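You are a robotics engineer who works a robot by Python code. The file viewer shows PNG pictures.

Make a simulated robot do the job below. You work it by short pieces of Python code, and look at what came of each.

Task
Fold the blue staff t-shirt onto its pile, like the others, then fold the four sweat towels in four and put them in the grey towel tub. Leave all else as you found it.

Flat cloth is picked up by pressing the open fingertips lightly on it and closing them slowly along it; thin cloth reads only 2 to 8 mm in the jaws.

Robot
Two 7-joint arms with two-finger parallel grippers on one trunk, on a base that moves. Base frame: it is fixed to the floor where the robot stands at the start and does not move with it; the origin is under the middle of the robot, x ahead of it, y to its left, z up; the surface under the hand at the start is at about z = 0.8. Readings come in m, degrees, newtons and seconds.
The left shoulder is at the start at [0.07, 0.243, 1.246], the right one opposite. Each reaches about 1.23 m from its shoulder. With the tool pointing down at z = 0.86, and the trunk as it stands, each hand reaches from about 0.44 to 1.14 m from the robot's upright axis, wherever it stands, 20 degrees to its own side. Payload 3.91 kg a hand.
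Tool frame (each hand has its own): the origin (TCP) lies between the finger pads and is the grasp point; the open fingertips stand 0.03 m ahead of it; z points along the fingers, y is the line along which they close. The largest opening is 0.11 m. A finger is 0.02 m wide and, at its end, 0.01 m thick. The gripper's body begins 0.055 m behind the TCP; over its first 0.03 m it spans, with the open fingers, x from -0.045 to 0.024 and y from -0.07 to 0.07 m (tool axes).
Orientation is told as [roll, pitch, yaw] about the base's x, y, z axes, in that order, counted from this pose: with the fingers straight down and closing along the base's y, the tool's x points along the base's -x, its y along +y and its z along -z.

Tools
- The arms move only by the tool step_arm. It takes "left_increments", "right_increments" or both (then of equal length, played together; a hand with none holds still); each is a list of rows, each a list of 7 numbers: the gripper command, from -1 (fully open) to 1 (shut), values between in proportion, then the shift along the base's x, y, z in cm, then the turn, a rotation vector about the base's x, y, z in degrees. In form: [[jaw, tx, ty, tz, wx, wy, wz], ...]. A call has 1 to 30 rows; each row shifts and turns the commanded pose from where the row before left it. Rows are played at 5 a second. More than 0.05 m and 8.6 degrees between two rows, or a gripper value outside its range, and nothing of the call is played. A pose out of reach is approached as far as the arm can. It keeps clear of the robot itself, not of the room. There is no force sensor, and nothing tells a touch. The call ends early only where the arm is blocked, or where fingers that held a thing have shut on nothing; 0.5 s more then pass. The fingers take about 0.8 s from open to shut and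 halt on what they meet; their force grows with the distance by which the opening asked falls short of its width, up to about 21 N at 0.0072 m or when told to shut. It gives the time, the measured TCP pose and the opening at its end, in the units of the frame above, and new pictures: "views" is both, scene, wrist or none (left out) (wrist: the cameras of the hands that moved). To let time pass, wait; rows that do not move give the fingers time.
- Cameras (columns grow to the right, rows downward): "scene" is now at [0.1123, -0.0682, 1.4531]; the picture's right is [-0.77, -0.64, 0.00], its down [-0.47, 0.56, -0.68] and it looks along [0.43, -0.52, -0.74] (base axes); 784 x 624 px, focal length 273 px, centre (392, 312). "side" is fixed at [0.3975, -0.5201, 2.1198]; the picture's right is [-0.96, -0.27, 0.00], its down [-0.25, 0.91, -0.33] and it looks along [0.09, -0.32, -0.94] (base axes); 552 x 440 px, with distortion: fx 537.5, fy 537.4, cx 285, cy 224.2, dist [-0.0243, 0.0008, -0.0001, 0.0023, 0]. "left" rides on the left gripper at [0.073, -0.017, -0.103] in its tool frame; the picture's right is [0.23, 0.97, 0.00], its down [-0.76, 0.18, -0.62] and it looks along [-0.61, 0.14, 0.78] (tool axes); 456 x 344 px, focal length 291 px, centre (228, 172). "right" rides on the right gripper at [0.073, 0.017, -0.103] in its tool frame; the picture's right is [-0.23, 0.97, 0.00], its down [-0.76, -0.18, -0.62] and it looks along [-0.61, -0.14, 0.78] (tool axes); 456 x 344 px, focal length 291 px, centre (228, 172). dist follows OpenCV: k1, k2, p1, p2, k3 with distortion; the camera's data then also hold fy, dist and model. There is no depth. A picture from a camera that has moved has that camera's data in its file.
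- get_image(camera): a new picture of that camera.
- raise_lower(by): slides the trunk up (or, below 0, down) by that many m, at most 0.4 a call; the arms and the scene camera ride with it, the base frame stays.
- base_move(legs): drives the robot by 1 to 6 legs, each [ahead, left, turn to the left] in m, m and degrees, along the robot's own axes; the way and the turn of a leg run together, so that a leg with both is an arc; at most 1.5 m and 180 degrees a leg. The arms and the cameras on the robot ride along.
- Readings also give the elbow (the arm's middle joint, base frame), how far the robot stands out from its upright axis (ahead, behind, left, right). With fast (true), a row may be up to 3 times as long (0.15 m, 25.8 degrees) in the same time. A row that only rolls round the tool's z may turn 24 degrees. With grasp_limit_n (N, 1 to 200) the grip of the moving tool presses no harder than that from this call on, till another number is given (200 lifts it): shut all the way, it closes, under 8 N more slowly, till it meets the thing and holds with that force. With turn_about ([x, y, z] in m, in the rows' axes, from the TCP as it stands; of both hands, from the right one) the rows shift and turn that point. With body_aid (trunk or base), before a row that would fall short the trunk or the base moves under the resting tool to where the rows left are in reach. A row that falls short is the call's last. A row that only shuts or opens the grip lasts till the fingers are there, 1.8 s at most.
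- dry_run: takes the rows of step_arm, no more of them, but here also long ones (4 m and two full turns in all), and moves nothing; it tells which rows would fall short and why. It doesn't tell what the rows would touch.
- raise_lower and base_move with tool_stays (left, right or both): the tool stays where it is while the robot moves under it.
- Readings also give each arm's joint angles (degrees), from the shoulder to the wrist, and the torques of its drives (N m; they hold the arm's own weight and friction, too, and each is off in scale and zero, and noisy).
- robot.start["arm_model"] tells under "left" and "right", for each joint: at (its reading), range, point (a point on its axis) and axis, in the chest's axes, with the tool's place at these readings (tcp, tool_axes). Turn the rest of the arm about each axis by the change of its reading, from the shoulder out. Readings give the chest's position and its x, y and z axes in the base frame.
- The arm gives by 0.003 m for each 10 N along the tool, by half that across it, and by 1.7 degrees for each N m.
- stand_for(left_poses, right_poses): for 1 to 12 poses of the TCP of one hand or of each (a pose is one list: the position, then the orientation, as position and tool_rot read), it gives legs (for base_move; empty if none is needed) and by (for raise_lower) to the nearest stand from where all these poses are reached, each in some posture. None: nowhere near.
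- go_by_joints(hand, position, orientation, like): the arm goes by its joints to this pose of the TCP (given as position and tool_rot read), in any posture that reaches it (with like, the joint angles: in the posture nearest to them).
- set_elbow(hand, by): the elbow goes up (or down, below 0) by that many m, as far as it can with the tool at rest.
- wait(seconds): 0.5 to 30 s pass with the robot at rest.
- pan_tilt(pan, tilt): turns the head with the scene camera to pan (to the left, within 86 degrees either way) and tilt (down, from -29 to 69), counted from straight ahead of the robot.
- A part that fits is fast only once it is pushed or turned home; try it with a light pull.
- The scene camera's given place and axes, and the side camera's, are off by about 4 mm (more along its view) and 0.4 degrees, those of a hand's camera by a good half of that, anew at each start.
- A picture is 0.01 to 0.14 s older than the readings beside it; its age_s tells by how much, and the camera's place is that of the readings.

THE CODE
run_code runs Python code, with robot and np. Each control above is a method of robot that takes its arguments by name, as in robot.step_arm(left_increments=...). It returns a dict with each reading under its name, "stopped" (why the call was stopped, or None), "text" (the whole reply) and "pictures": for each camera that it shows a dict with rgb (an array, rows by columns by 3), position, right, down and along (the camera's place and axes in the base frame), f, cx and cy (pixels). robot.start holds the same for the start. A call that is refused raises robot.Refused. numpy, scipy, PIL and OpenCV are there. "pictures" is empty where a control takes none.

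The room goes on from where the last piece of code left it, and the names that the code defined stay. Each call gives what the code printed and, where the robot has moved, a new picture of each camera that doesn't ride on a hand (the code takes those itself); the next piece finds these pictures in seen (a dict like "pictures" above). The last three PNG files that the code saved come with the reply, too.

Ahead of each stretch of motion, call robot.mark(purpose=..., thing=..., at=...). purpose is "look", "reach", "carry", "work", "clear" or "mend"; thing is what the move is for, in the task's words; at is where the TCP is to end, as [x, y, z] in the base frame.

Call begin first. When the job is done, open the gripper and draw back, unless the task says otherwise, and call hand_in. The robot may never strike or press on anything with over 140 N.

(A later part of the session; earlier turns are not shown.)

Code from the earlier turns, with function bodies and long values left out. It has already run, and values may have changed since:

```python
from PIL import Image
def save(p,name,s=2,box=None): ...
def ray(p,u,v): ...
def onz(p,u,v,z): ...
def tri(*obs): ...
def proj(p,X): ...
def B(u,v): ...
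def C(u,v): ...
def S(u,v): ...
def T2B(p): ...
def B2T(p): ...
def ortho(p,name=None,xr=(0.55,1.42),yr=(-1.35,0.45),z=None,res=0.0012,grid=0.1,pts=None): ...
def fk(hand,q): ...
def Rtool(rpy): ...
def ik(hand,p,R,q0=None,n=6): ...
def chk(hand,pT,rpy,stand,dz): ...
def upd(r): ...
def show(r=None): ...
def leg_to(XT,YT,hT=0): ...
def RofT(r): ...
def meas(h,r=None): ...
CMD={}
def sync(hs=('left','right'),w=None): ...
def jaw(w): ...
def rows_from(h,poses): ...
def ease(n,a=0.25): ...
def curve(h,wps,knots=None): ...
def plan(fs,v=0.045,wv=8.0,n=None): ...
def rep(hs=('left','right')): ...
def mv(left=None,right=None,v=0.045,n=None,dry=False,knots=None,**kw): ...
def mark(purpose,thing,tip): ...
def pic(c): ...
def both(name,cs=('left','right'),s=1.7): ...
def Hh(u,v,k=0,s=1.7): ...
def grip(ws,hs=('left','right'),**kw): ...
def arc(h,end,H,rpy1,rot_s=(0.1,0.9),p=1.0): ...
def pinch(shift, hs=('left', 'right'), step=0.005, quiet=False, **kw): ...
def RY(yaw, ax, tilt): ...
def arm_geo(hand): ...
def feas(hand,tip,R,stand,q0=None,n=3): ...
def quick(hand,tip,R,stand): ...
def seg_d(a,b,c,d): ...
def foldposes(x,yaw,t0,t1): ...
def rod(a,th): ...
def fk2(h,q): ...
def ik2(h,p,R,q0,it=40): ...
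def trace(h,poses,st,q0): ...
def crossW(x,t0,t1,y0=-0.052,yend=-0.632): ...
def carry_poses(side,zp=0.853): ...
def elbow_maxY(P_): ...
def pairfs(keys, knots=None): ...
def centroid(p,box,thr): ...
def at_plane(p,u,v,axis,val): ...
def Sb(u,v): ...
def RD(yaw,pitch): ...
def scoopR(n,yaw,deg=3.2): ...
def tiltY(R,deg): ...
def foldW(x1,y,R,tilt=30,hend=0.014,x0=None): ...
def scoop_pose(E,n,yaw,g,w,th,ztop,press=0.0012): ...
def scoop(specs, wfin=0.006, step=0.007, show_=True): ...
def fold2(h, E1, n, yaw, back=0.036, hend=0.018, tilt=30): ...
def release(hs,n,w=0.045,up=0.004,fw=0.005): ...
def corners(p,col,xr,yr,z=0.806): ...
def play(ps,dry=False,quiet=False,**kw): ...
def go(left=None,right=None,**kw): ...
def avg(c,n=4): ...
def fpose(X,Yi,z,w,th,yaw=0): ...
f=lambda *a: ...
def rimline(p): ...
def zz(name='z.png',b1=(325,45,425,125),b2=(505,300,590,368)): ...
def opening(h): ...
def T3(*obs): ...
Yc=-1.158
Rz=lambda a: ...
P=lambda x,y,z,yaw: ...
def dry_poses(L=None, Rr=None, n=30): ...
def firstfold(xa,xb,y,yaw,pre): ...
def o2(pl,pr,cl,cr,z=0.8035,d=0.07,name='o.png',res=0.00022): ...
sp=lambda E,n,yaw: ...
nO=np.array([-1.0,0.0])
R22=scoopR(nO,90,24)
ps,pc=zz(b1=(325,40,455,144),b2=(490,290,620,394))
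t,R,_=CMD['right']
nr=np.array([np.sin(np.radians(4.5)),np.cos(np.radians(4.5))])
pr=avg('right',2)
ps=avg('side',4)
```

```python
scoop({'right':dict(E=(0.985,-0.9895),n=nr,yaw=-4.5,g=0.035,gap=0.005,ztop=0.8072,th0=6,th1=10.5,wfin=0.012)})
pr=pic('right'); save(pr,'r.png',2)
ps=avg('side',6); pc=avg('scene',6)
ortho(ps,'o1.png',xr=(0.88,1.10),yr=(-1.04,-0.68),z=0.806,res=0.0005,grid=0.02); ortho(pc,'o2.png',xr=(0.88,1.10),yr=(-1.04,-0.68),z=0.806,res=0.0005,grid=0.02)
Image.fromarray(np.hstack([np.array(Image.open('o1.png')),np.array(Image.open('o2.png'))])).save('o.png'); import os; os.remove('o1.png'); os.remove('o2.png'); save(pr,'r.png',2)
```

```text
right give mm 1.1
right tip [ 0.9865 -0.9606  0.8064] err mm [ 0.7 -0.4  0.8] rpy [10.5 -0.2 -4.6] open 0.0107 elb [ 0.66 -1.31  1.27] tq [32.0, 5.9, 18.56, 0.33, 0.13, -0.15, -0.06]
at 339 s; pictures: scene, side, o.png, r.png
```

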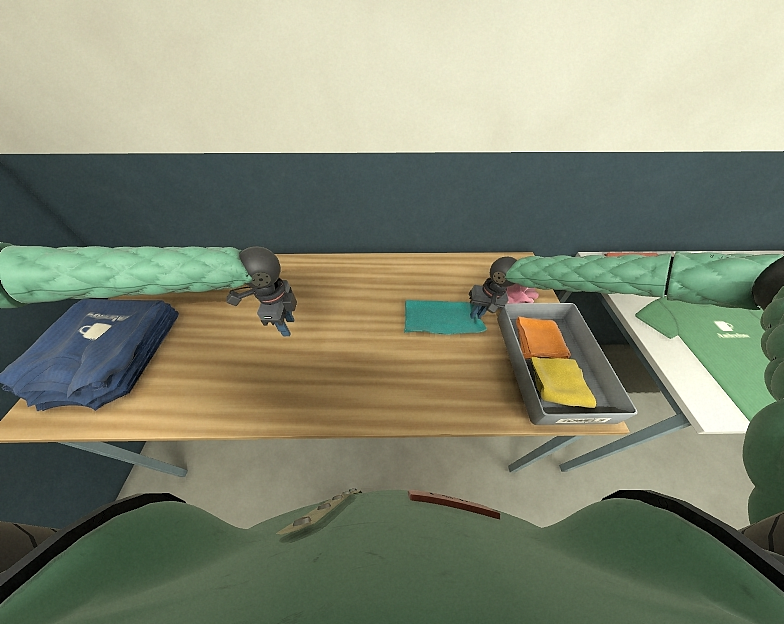

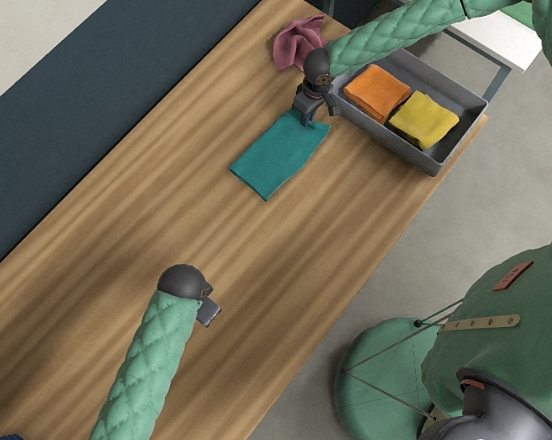

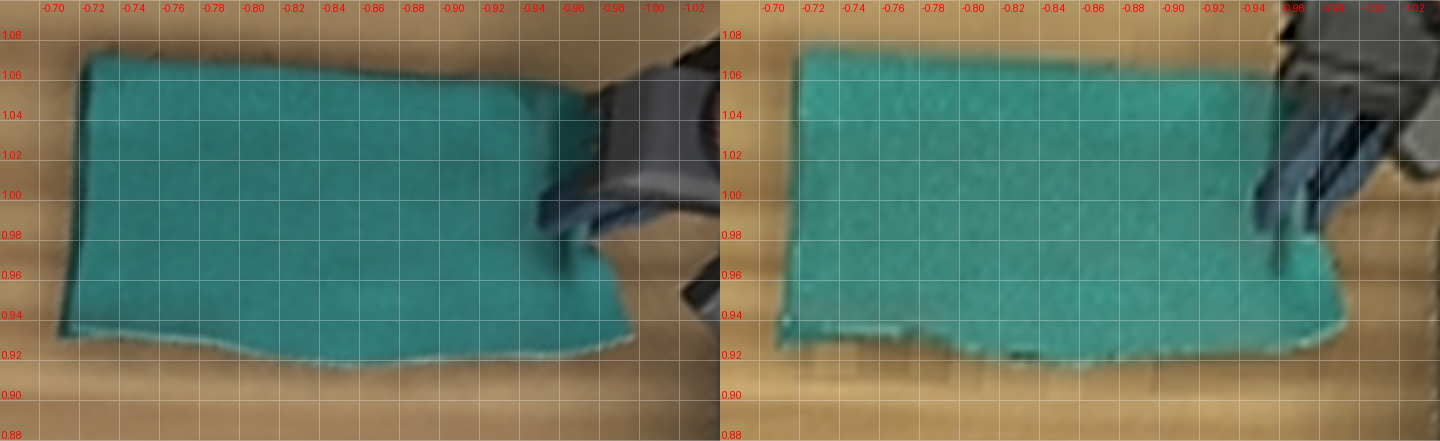

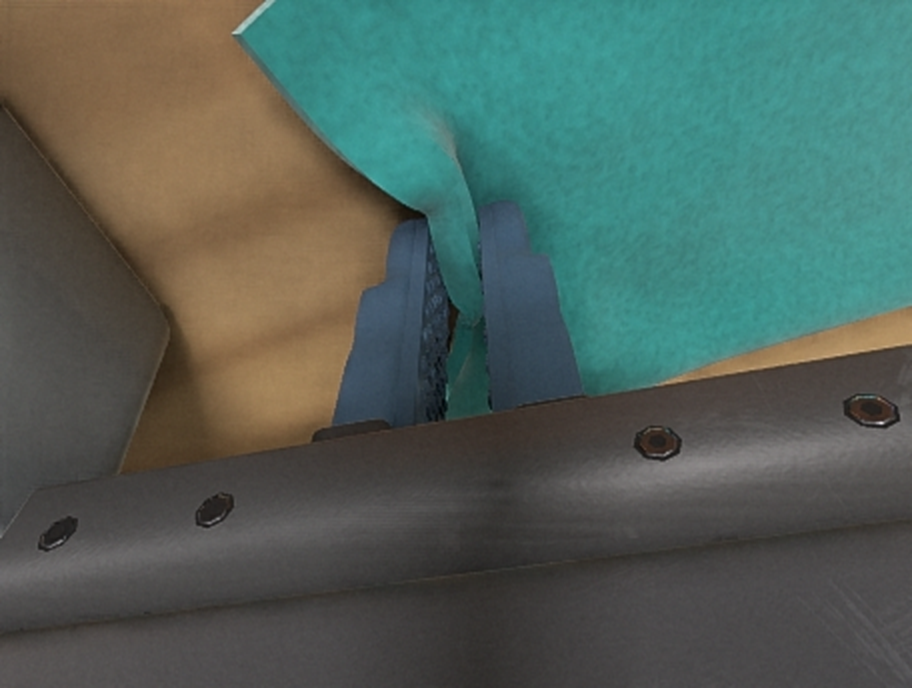

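```python
mark('work','teal sweat towel',(0.997,-0.747,0.822))
nr=np.array([np.sin(np.radians(3.5)),np.cos(np.radians(3.5))])
go(right=fold2('right',(0.9995,-0.714),nr,-3.5,back=0.034,hend=0.022),v=0.03)
pr0=pic('right')
mark('clear','teal sweat towel',(1.0,-0.70,0.862))
t,R,_=CMD['right']; n3=np.array([nr[0],nr[1],0])
play({'right':[(t+n3*0.005+[0,0,0.004],R,0.021),(t+n3*0.014+[0,0,0.008],R,0.034),(t+n3*0.028+[0,0,0.012],R,0.042),(t+n3*0.043+[0,0,0.020],scoopR(nr,-3.5,-25),0.046),(t+n3*0.048+[0,0,0.04],scoopR(nr,-3.5,-18),0.046)]})
pr=avg('right',2); save(np.hstack([pr0['rgb'],pr['rgb']]),'r.png',1.6)
ortho(pr,'o2.png',xr=(0.89,1.10),yr=(-0.89,-0.68),z=0.812,res=0.0003,grid=0.01)
ps,pc=zz(b1=(205,110,315,198),b2=(385,275,485,355))
```

```text
right tip [ 0.9975 -0.7469  0.8217] err mm [ 0.8  0.6 -0.8] rpy [-30.   -0.1  -3.5] open 0.0113 elb [ 0.84 -1.04  1.28] tq [45.14, -0.4, 18.76, -0.71, -0.23, -0.53, -0.09]
right tip [ 1.0009 -0.7011  0.8625] err mm [ 1.2 -1.4  0. ] rpy [-18.3   0.1  -3.5] open 0.0464 elb [ 0.83 -1.06  1.29] tq [44.85, -1.56, 20.94, -0.78, -0.21, -0.58, -0.07]
at 344 s; pictures: scene, side, r.png, o2.png, z.png
```

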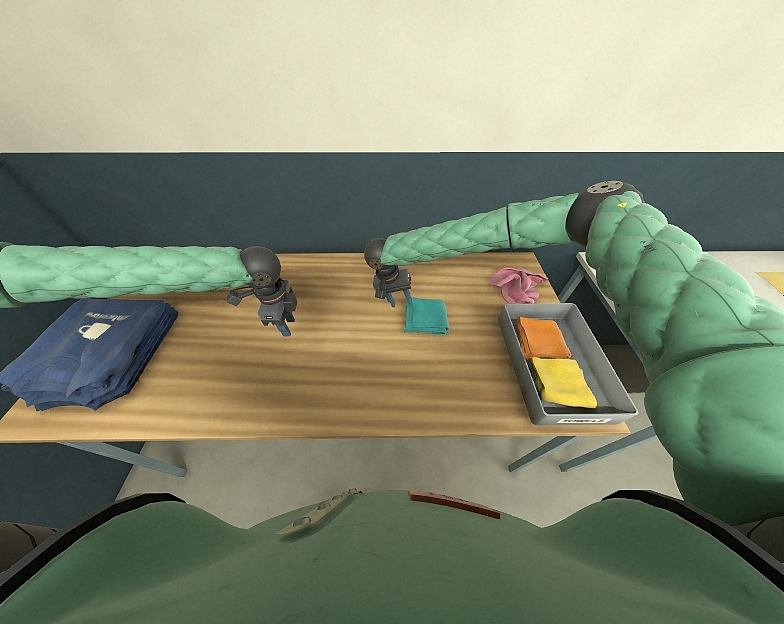

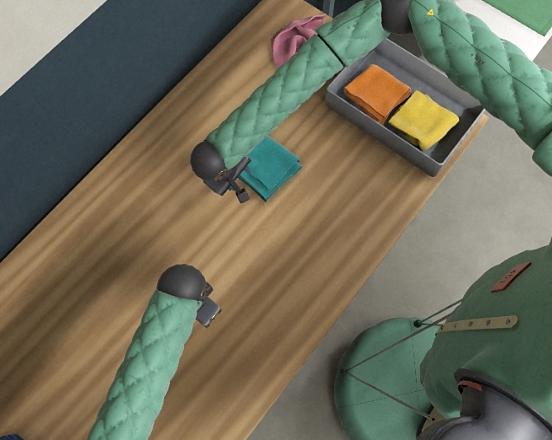

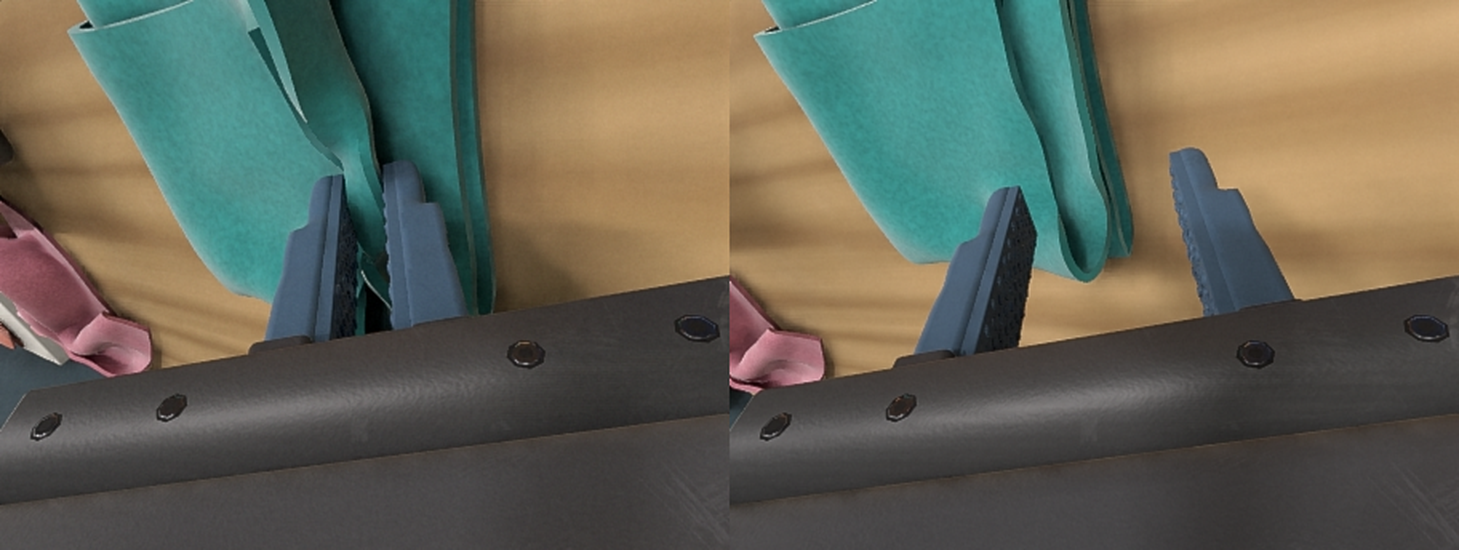

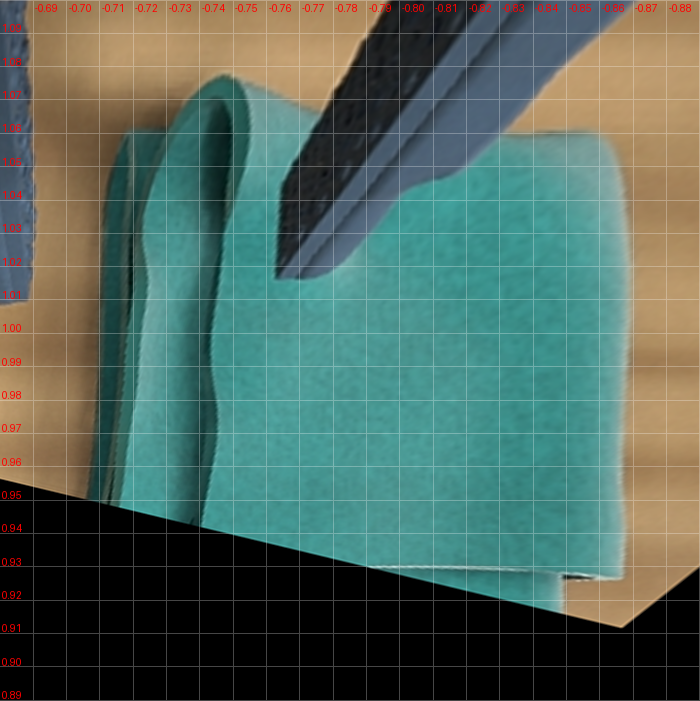

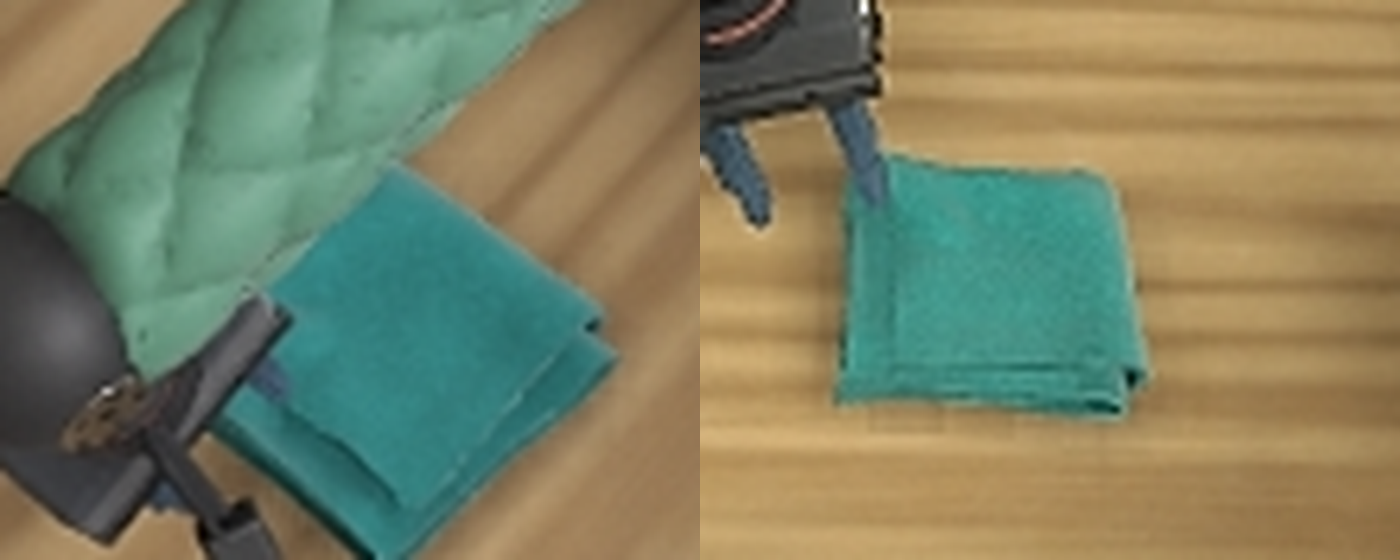

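```python
mark('reach','teal sweat towel',(1.045,-0.79,0.81))
nT=np.array([-np.cos(np.radians(2)),np.sin(np.radians(2))])
W=[((1.02,-0.75,0.885),scoopR(nT,40,2),0.046),((1.047,-0.803,0.862),scoopR(nT,88,12),0.047)]
print(dry_poses(None,[(w[0],w[1]) for w in W]+[((1.03,-0.787,0.81),scoopR(nT,88,19)),((1.0,-0.80,0.95),scoopR(nO,90,24)),((0.85,-1.0,1.03),scoopR(nO,90,24)),((0.76,-1.158,1.0),scoopR(nO,90,24))]))
go(right=W,v=0.04)
pr=avg('right',2); save(pr,'r.png',2)
ortho(pr,'o1.png',xr=(0.89,1.10),yr=(-0.89,-0.68),z=0.812,res=0.0003,grid=0.01)
```

```text
every row is in reach
right tip [ 1.0481 -0.8039  0.8621] err mm [ 1.1 -0.9  0.1] rpy [12.  -0.2 88.1] open 0.0464 elb [ 0.79 -1.16  1.28] tq [44.66, 1.01, 20.43, -1.72, -0.15, -0.28, -0.03]
at 348 s; pictures: scene, side, r.png, o1.png
```

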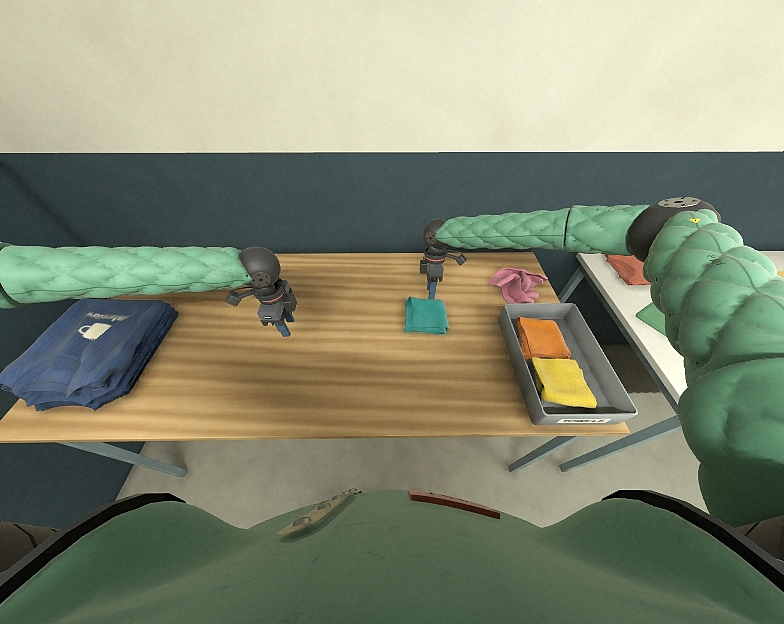

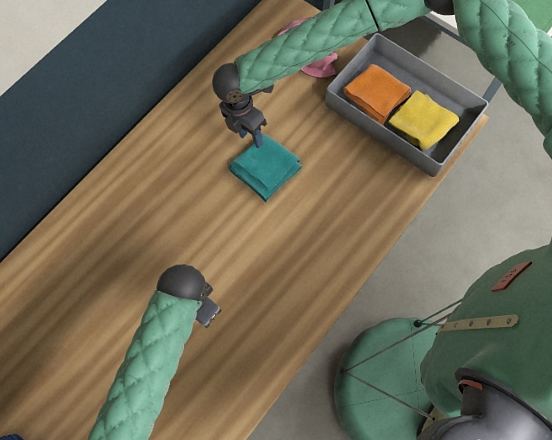

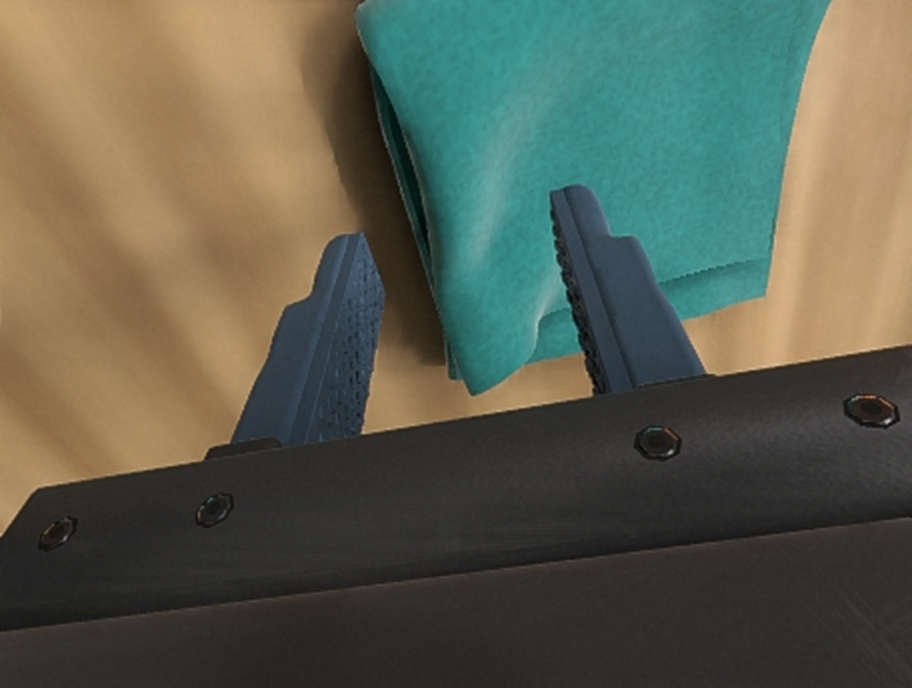

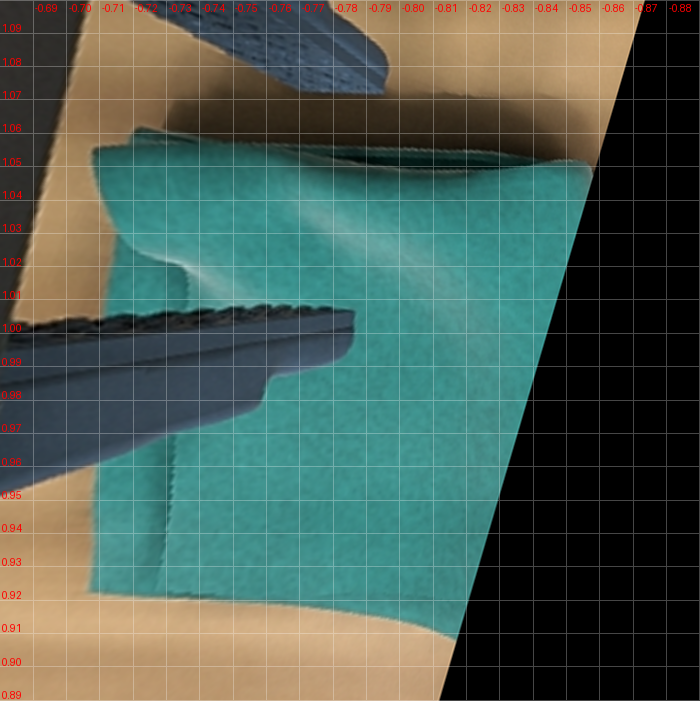

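```python
err=meas('right')[0]-CMD['right'][0]
def sp_(E,w,th,dz=0,g=0.038,ztop=0.8138):
    t,R=scoop_pose(E,nT,88,g,w,th,ztop); return (t-err+[0,0,dz],R,w)
mv(right=[sp_((1.0545,-0.804),0.046,11,0.011),sp_((1.0545,-0.804),0.046,11,0.0003)],v=0.018,quiet=True)
mark('work','teal sweat towel',(1.04,-0.783,0.81))
play({'right':[sp_((1.0545+0.0007*s,-0.804+0.020*s),0.046,11,0.0003) for s in (0.2,0.5,0.8,1)]})
pr=avg('right',2); save(pr,'r.png',2)
ortho(pr,'o1.png',xr=(0.89,1.10),yr=(-0.89,-0.68),z=0.812,res=0.0003,grid=0.01)
ps,pc=zz(b1=(215,120,315,200),b2=(390,280,470,344))
```

```text
right tip [ 1.039  -0.7841  0.8092] err mm [ 0.3 -1.5  0.7] rpy [11.3  0.1 88.1] open 0.0467 elb [ 0.79 -1.14  1.25] tq [42.94, 1.83, 19.42, -0.25, -0.1, 0.09, 0.14]
at 350 s; pictures: scene, side, r.png, o1.png, z.png
```

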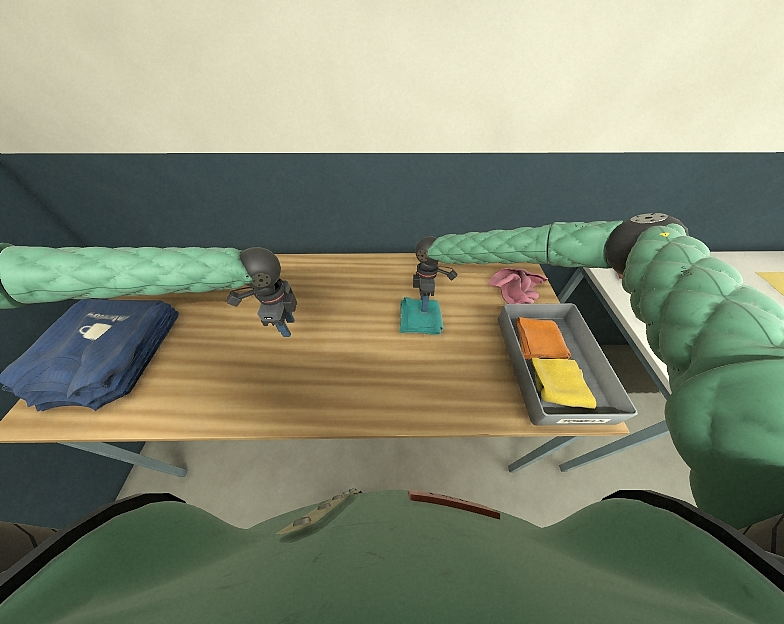

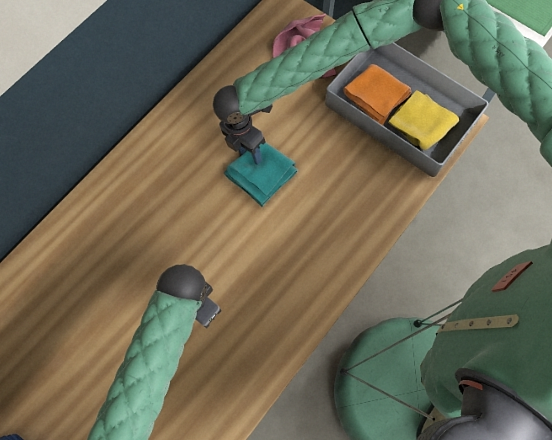

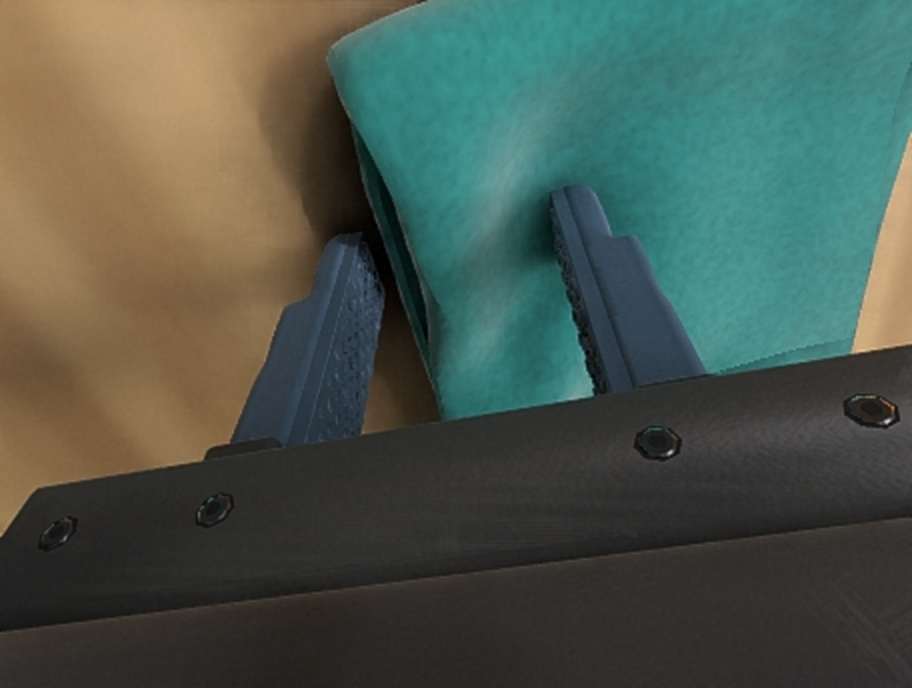

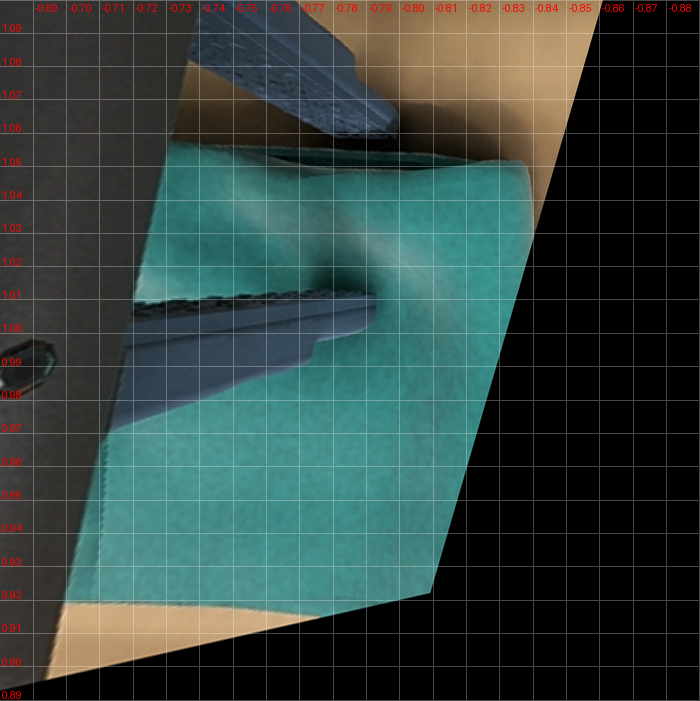

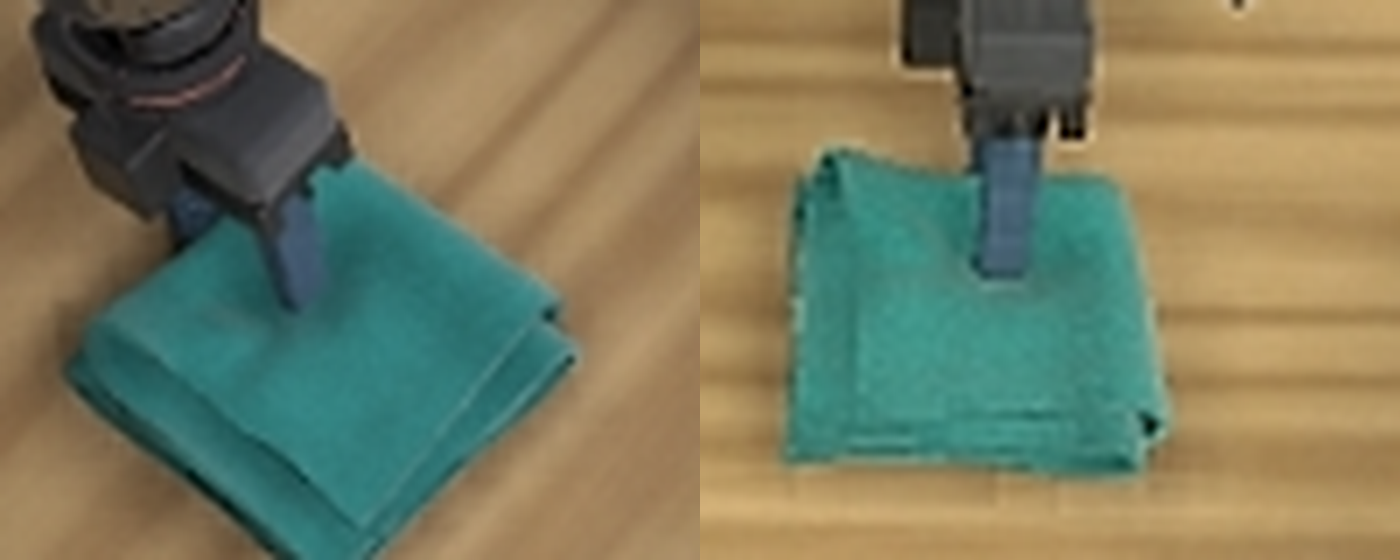

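```python
mark('reach','teal sweat towel',(1.022,-0.784,0.812))
E=(1.0552,-0.784)
ps_=[sp_(E,w,th) for w,th in((0.040,14.5),(0.033,17),(0.026,19),(0.0195,19),(0.013,19))]
ps_[-1]=(ps_[-1][0],ps_[-1][1],0.0)
play({'right':ps_})
pr0=pic('right')
if 0.009<opening('right')<0.02:
    Yt=-1.170
    mark('carry','teal sweat towel',(0.922,Yt,0.848))
    go(right=[((1.003,-0.790,0.885),scoopR(nT,88,24),None),((0.95,-0.87,0.99),R22,None),((0.83,-1.04,1.03),R22,None),((0.755,Yt,0.985),R22,None)],v=0.042)
pr=avg('right',2); save(np.hstack([pr0['rgb'],pr['rgb']]),'r.png',1.6)
ps,pc=zz(b1=(345,55,475,159),b2=(505,305,635,409))
```

```text
right tip [ 1.0238 -0.7822  0.8116] err mm [ 1.5 -0.2  1.2] rpy [18.8  0.1 88.1] open 0.0104 elb [ 0.8  -1.13  1.25] tq [41.56, 1.73, 17.89, -0.7, 0.06, -0.09, -0.06]
right tip [ 0.7562 -1.1701  0.9845] err mm [ 1.2 -0.1 -0.5] rpy [23.7 -0.1 90.1] open 0.0099 elb [ 0.44 -1.43  1.35] tq [17.65, 0.88, 19.81, -0.24, 0.36, -0.61, -0.04]
at 357 s; pictures: scene, side, r.png, z.png
```

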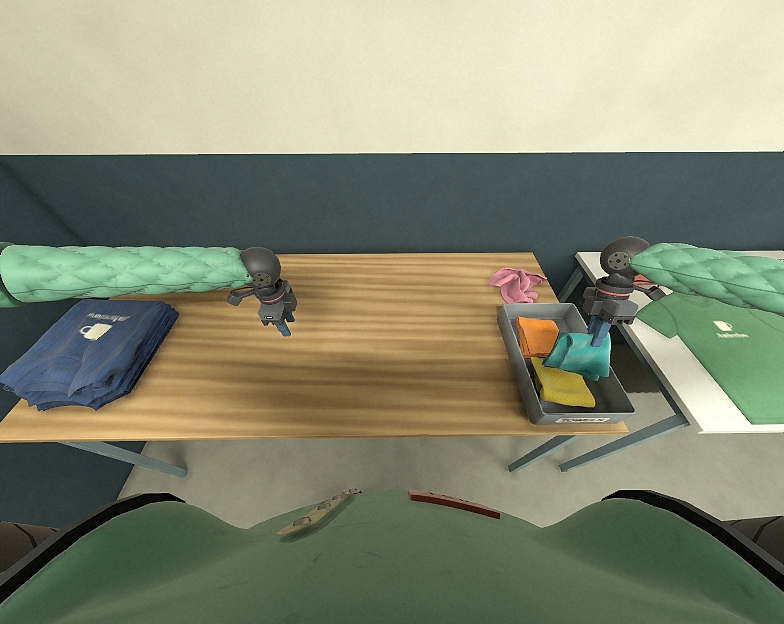

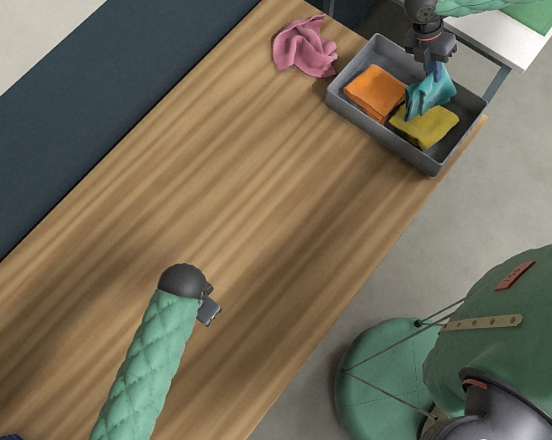

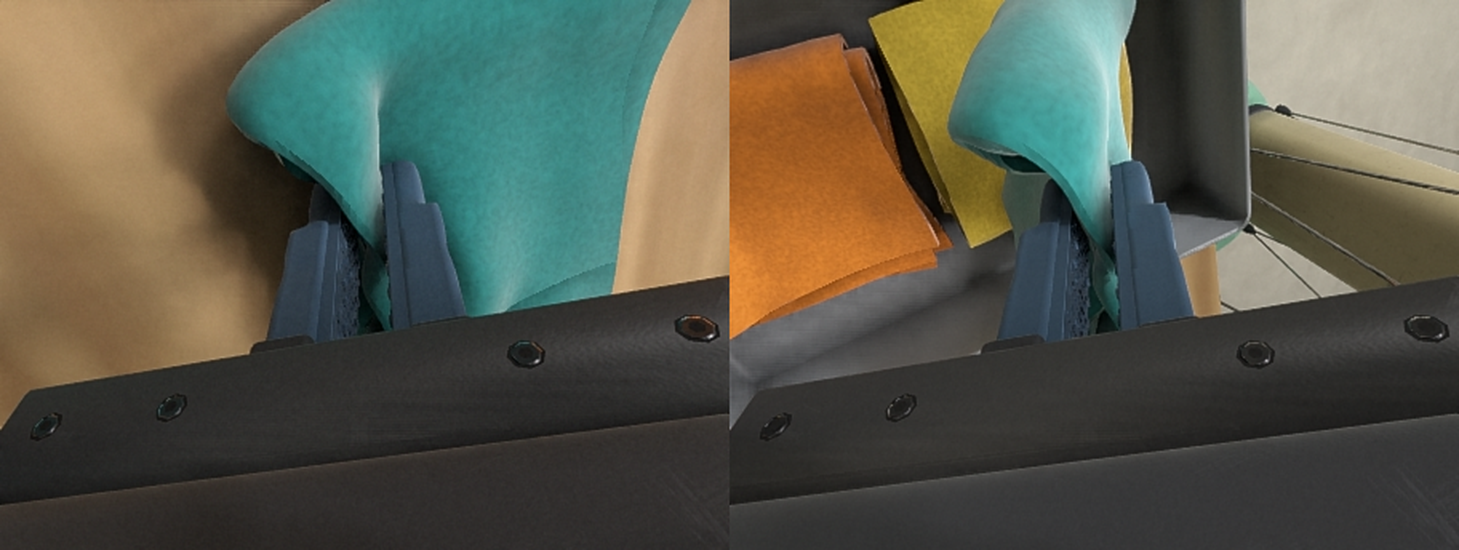

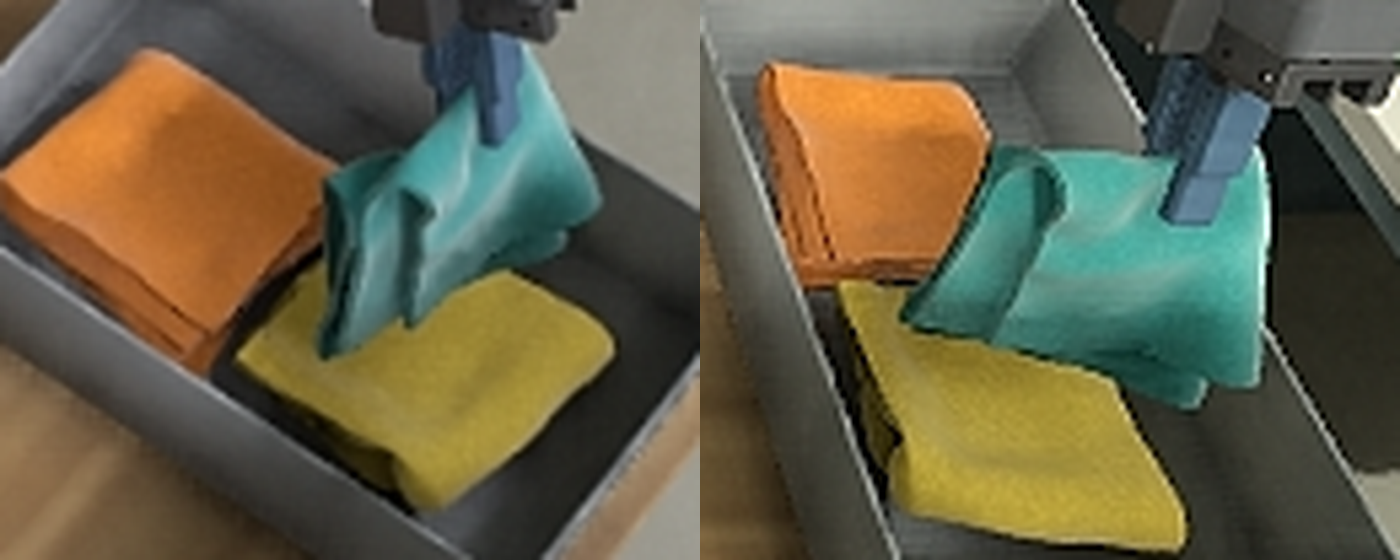

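```python
go(right=[((0.778,Yt,0.957),R22,None),((0.812,Yt,0.936),R22,None),((0.855,Yt,0.912),R22,None),((0.896,Yt,0.880),scoopR(nO,90,22),None),((0.923,Yt,0.848),scoopR(nO,90,17),None)],v=0.025)
pr=avg('right',2); save(pr,'r.png',2)
ps,pc=zz(b1=(325,40,455,144),b2=(490,290,620,394))
```

```text
right tip [ 0.9236 -1.169   0.8475] err mm [ 0.6  1.  -0.5] rpy [16.9 -0.4 89.8] open 0.0099 elb [ 0.59 -1.37  1.31] tq [31.08, 5.51, 20.23, -1.42, 0.0, -0.52, -0.09]
at 360 s; pictures: scene, side, r.png, z.png
```

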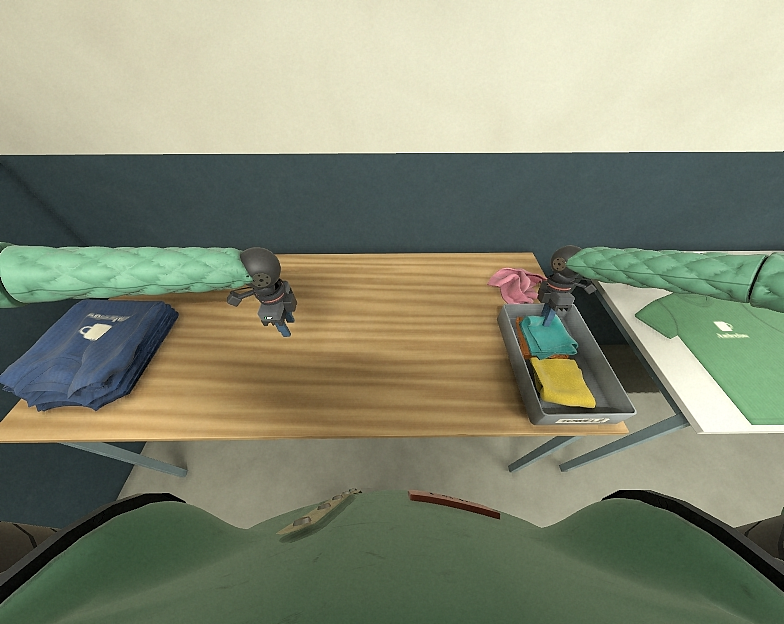

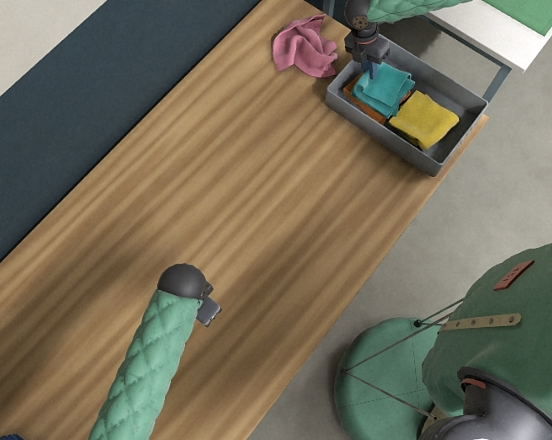

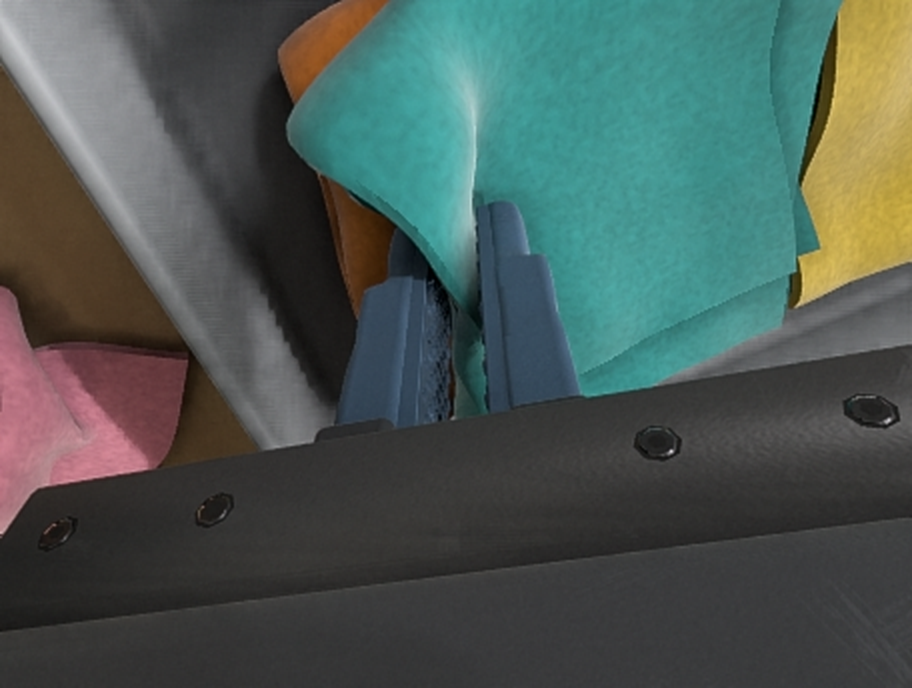

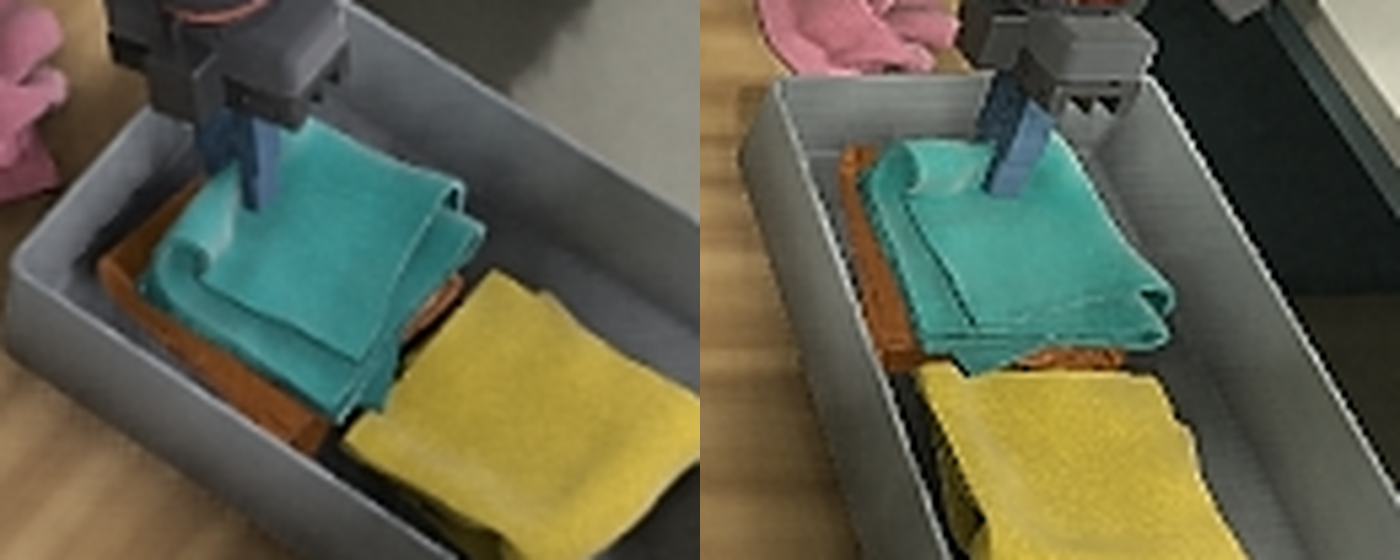

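```python
t,R,_=CMD['right']
play({'right':[(t+[0.004,0.004,-0.001],R,0.0),(t+[0.009,0.008,-0.002],R,0.0)]},quiet=True)
mark('clear','teal sweat towel',(0.93,-1.16,0.93))
t,R,_=CMD['right']
play({'right':[(t+[-0.001,0,0.003],R,0.022),(t+[-0.003,0,0.010],scoopR(nO,90,14),0.034),(t+[-0.006,0,0.024],scoopR(nO,90,10),0.044)]},quiet=True)
go(right=[((0.93,-1.16,0.94),scoopR(nO,88,2),0.044)],v=0.04)
pr=avg('right',3); save(pr,'r.png',2)
ortho(pr,'o1.png',xr=(0.78,1.0),yr=(-1.28,-1.04),z=0.84,res=0.0003,grid=0.01)
ps,pc=zz(b1=(325,40,455,144),b2=(490,290,620,394))
```

```text
right tip [ 0.9293 -1.1594  0.94  ] err mm [-0.7  0.6  0. ] rpy [ 1.9 -0.3 88.2] open 0.0441 elb [ 0.53 -1.4   1.34] tq [24.19, -0.19, 21.34, -0.84, -0.04, -0.33, -0.08]
at 364 s; pictures: scene, side, r.png, o1.png, z.png
```

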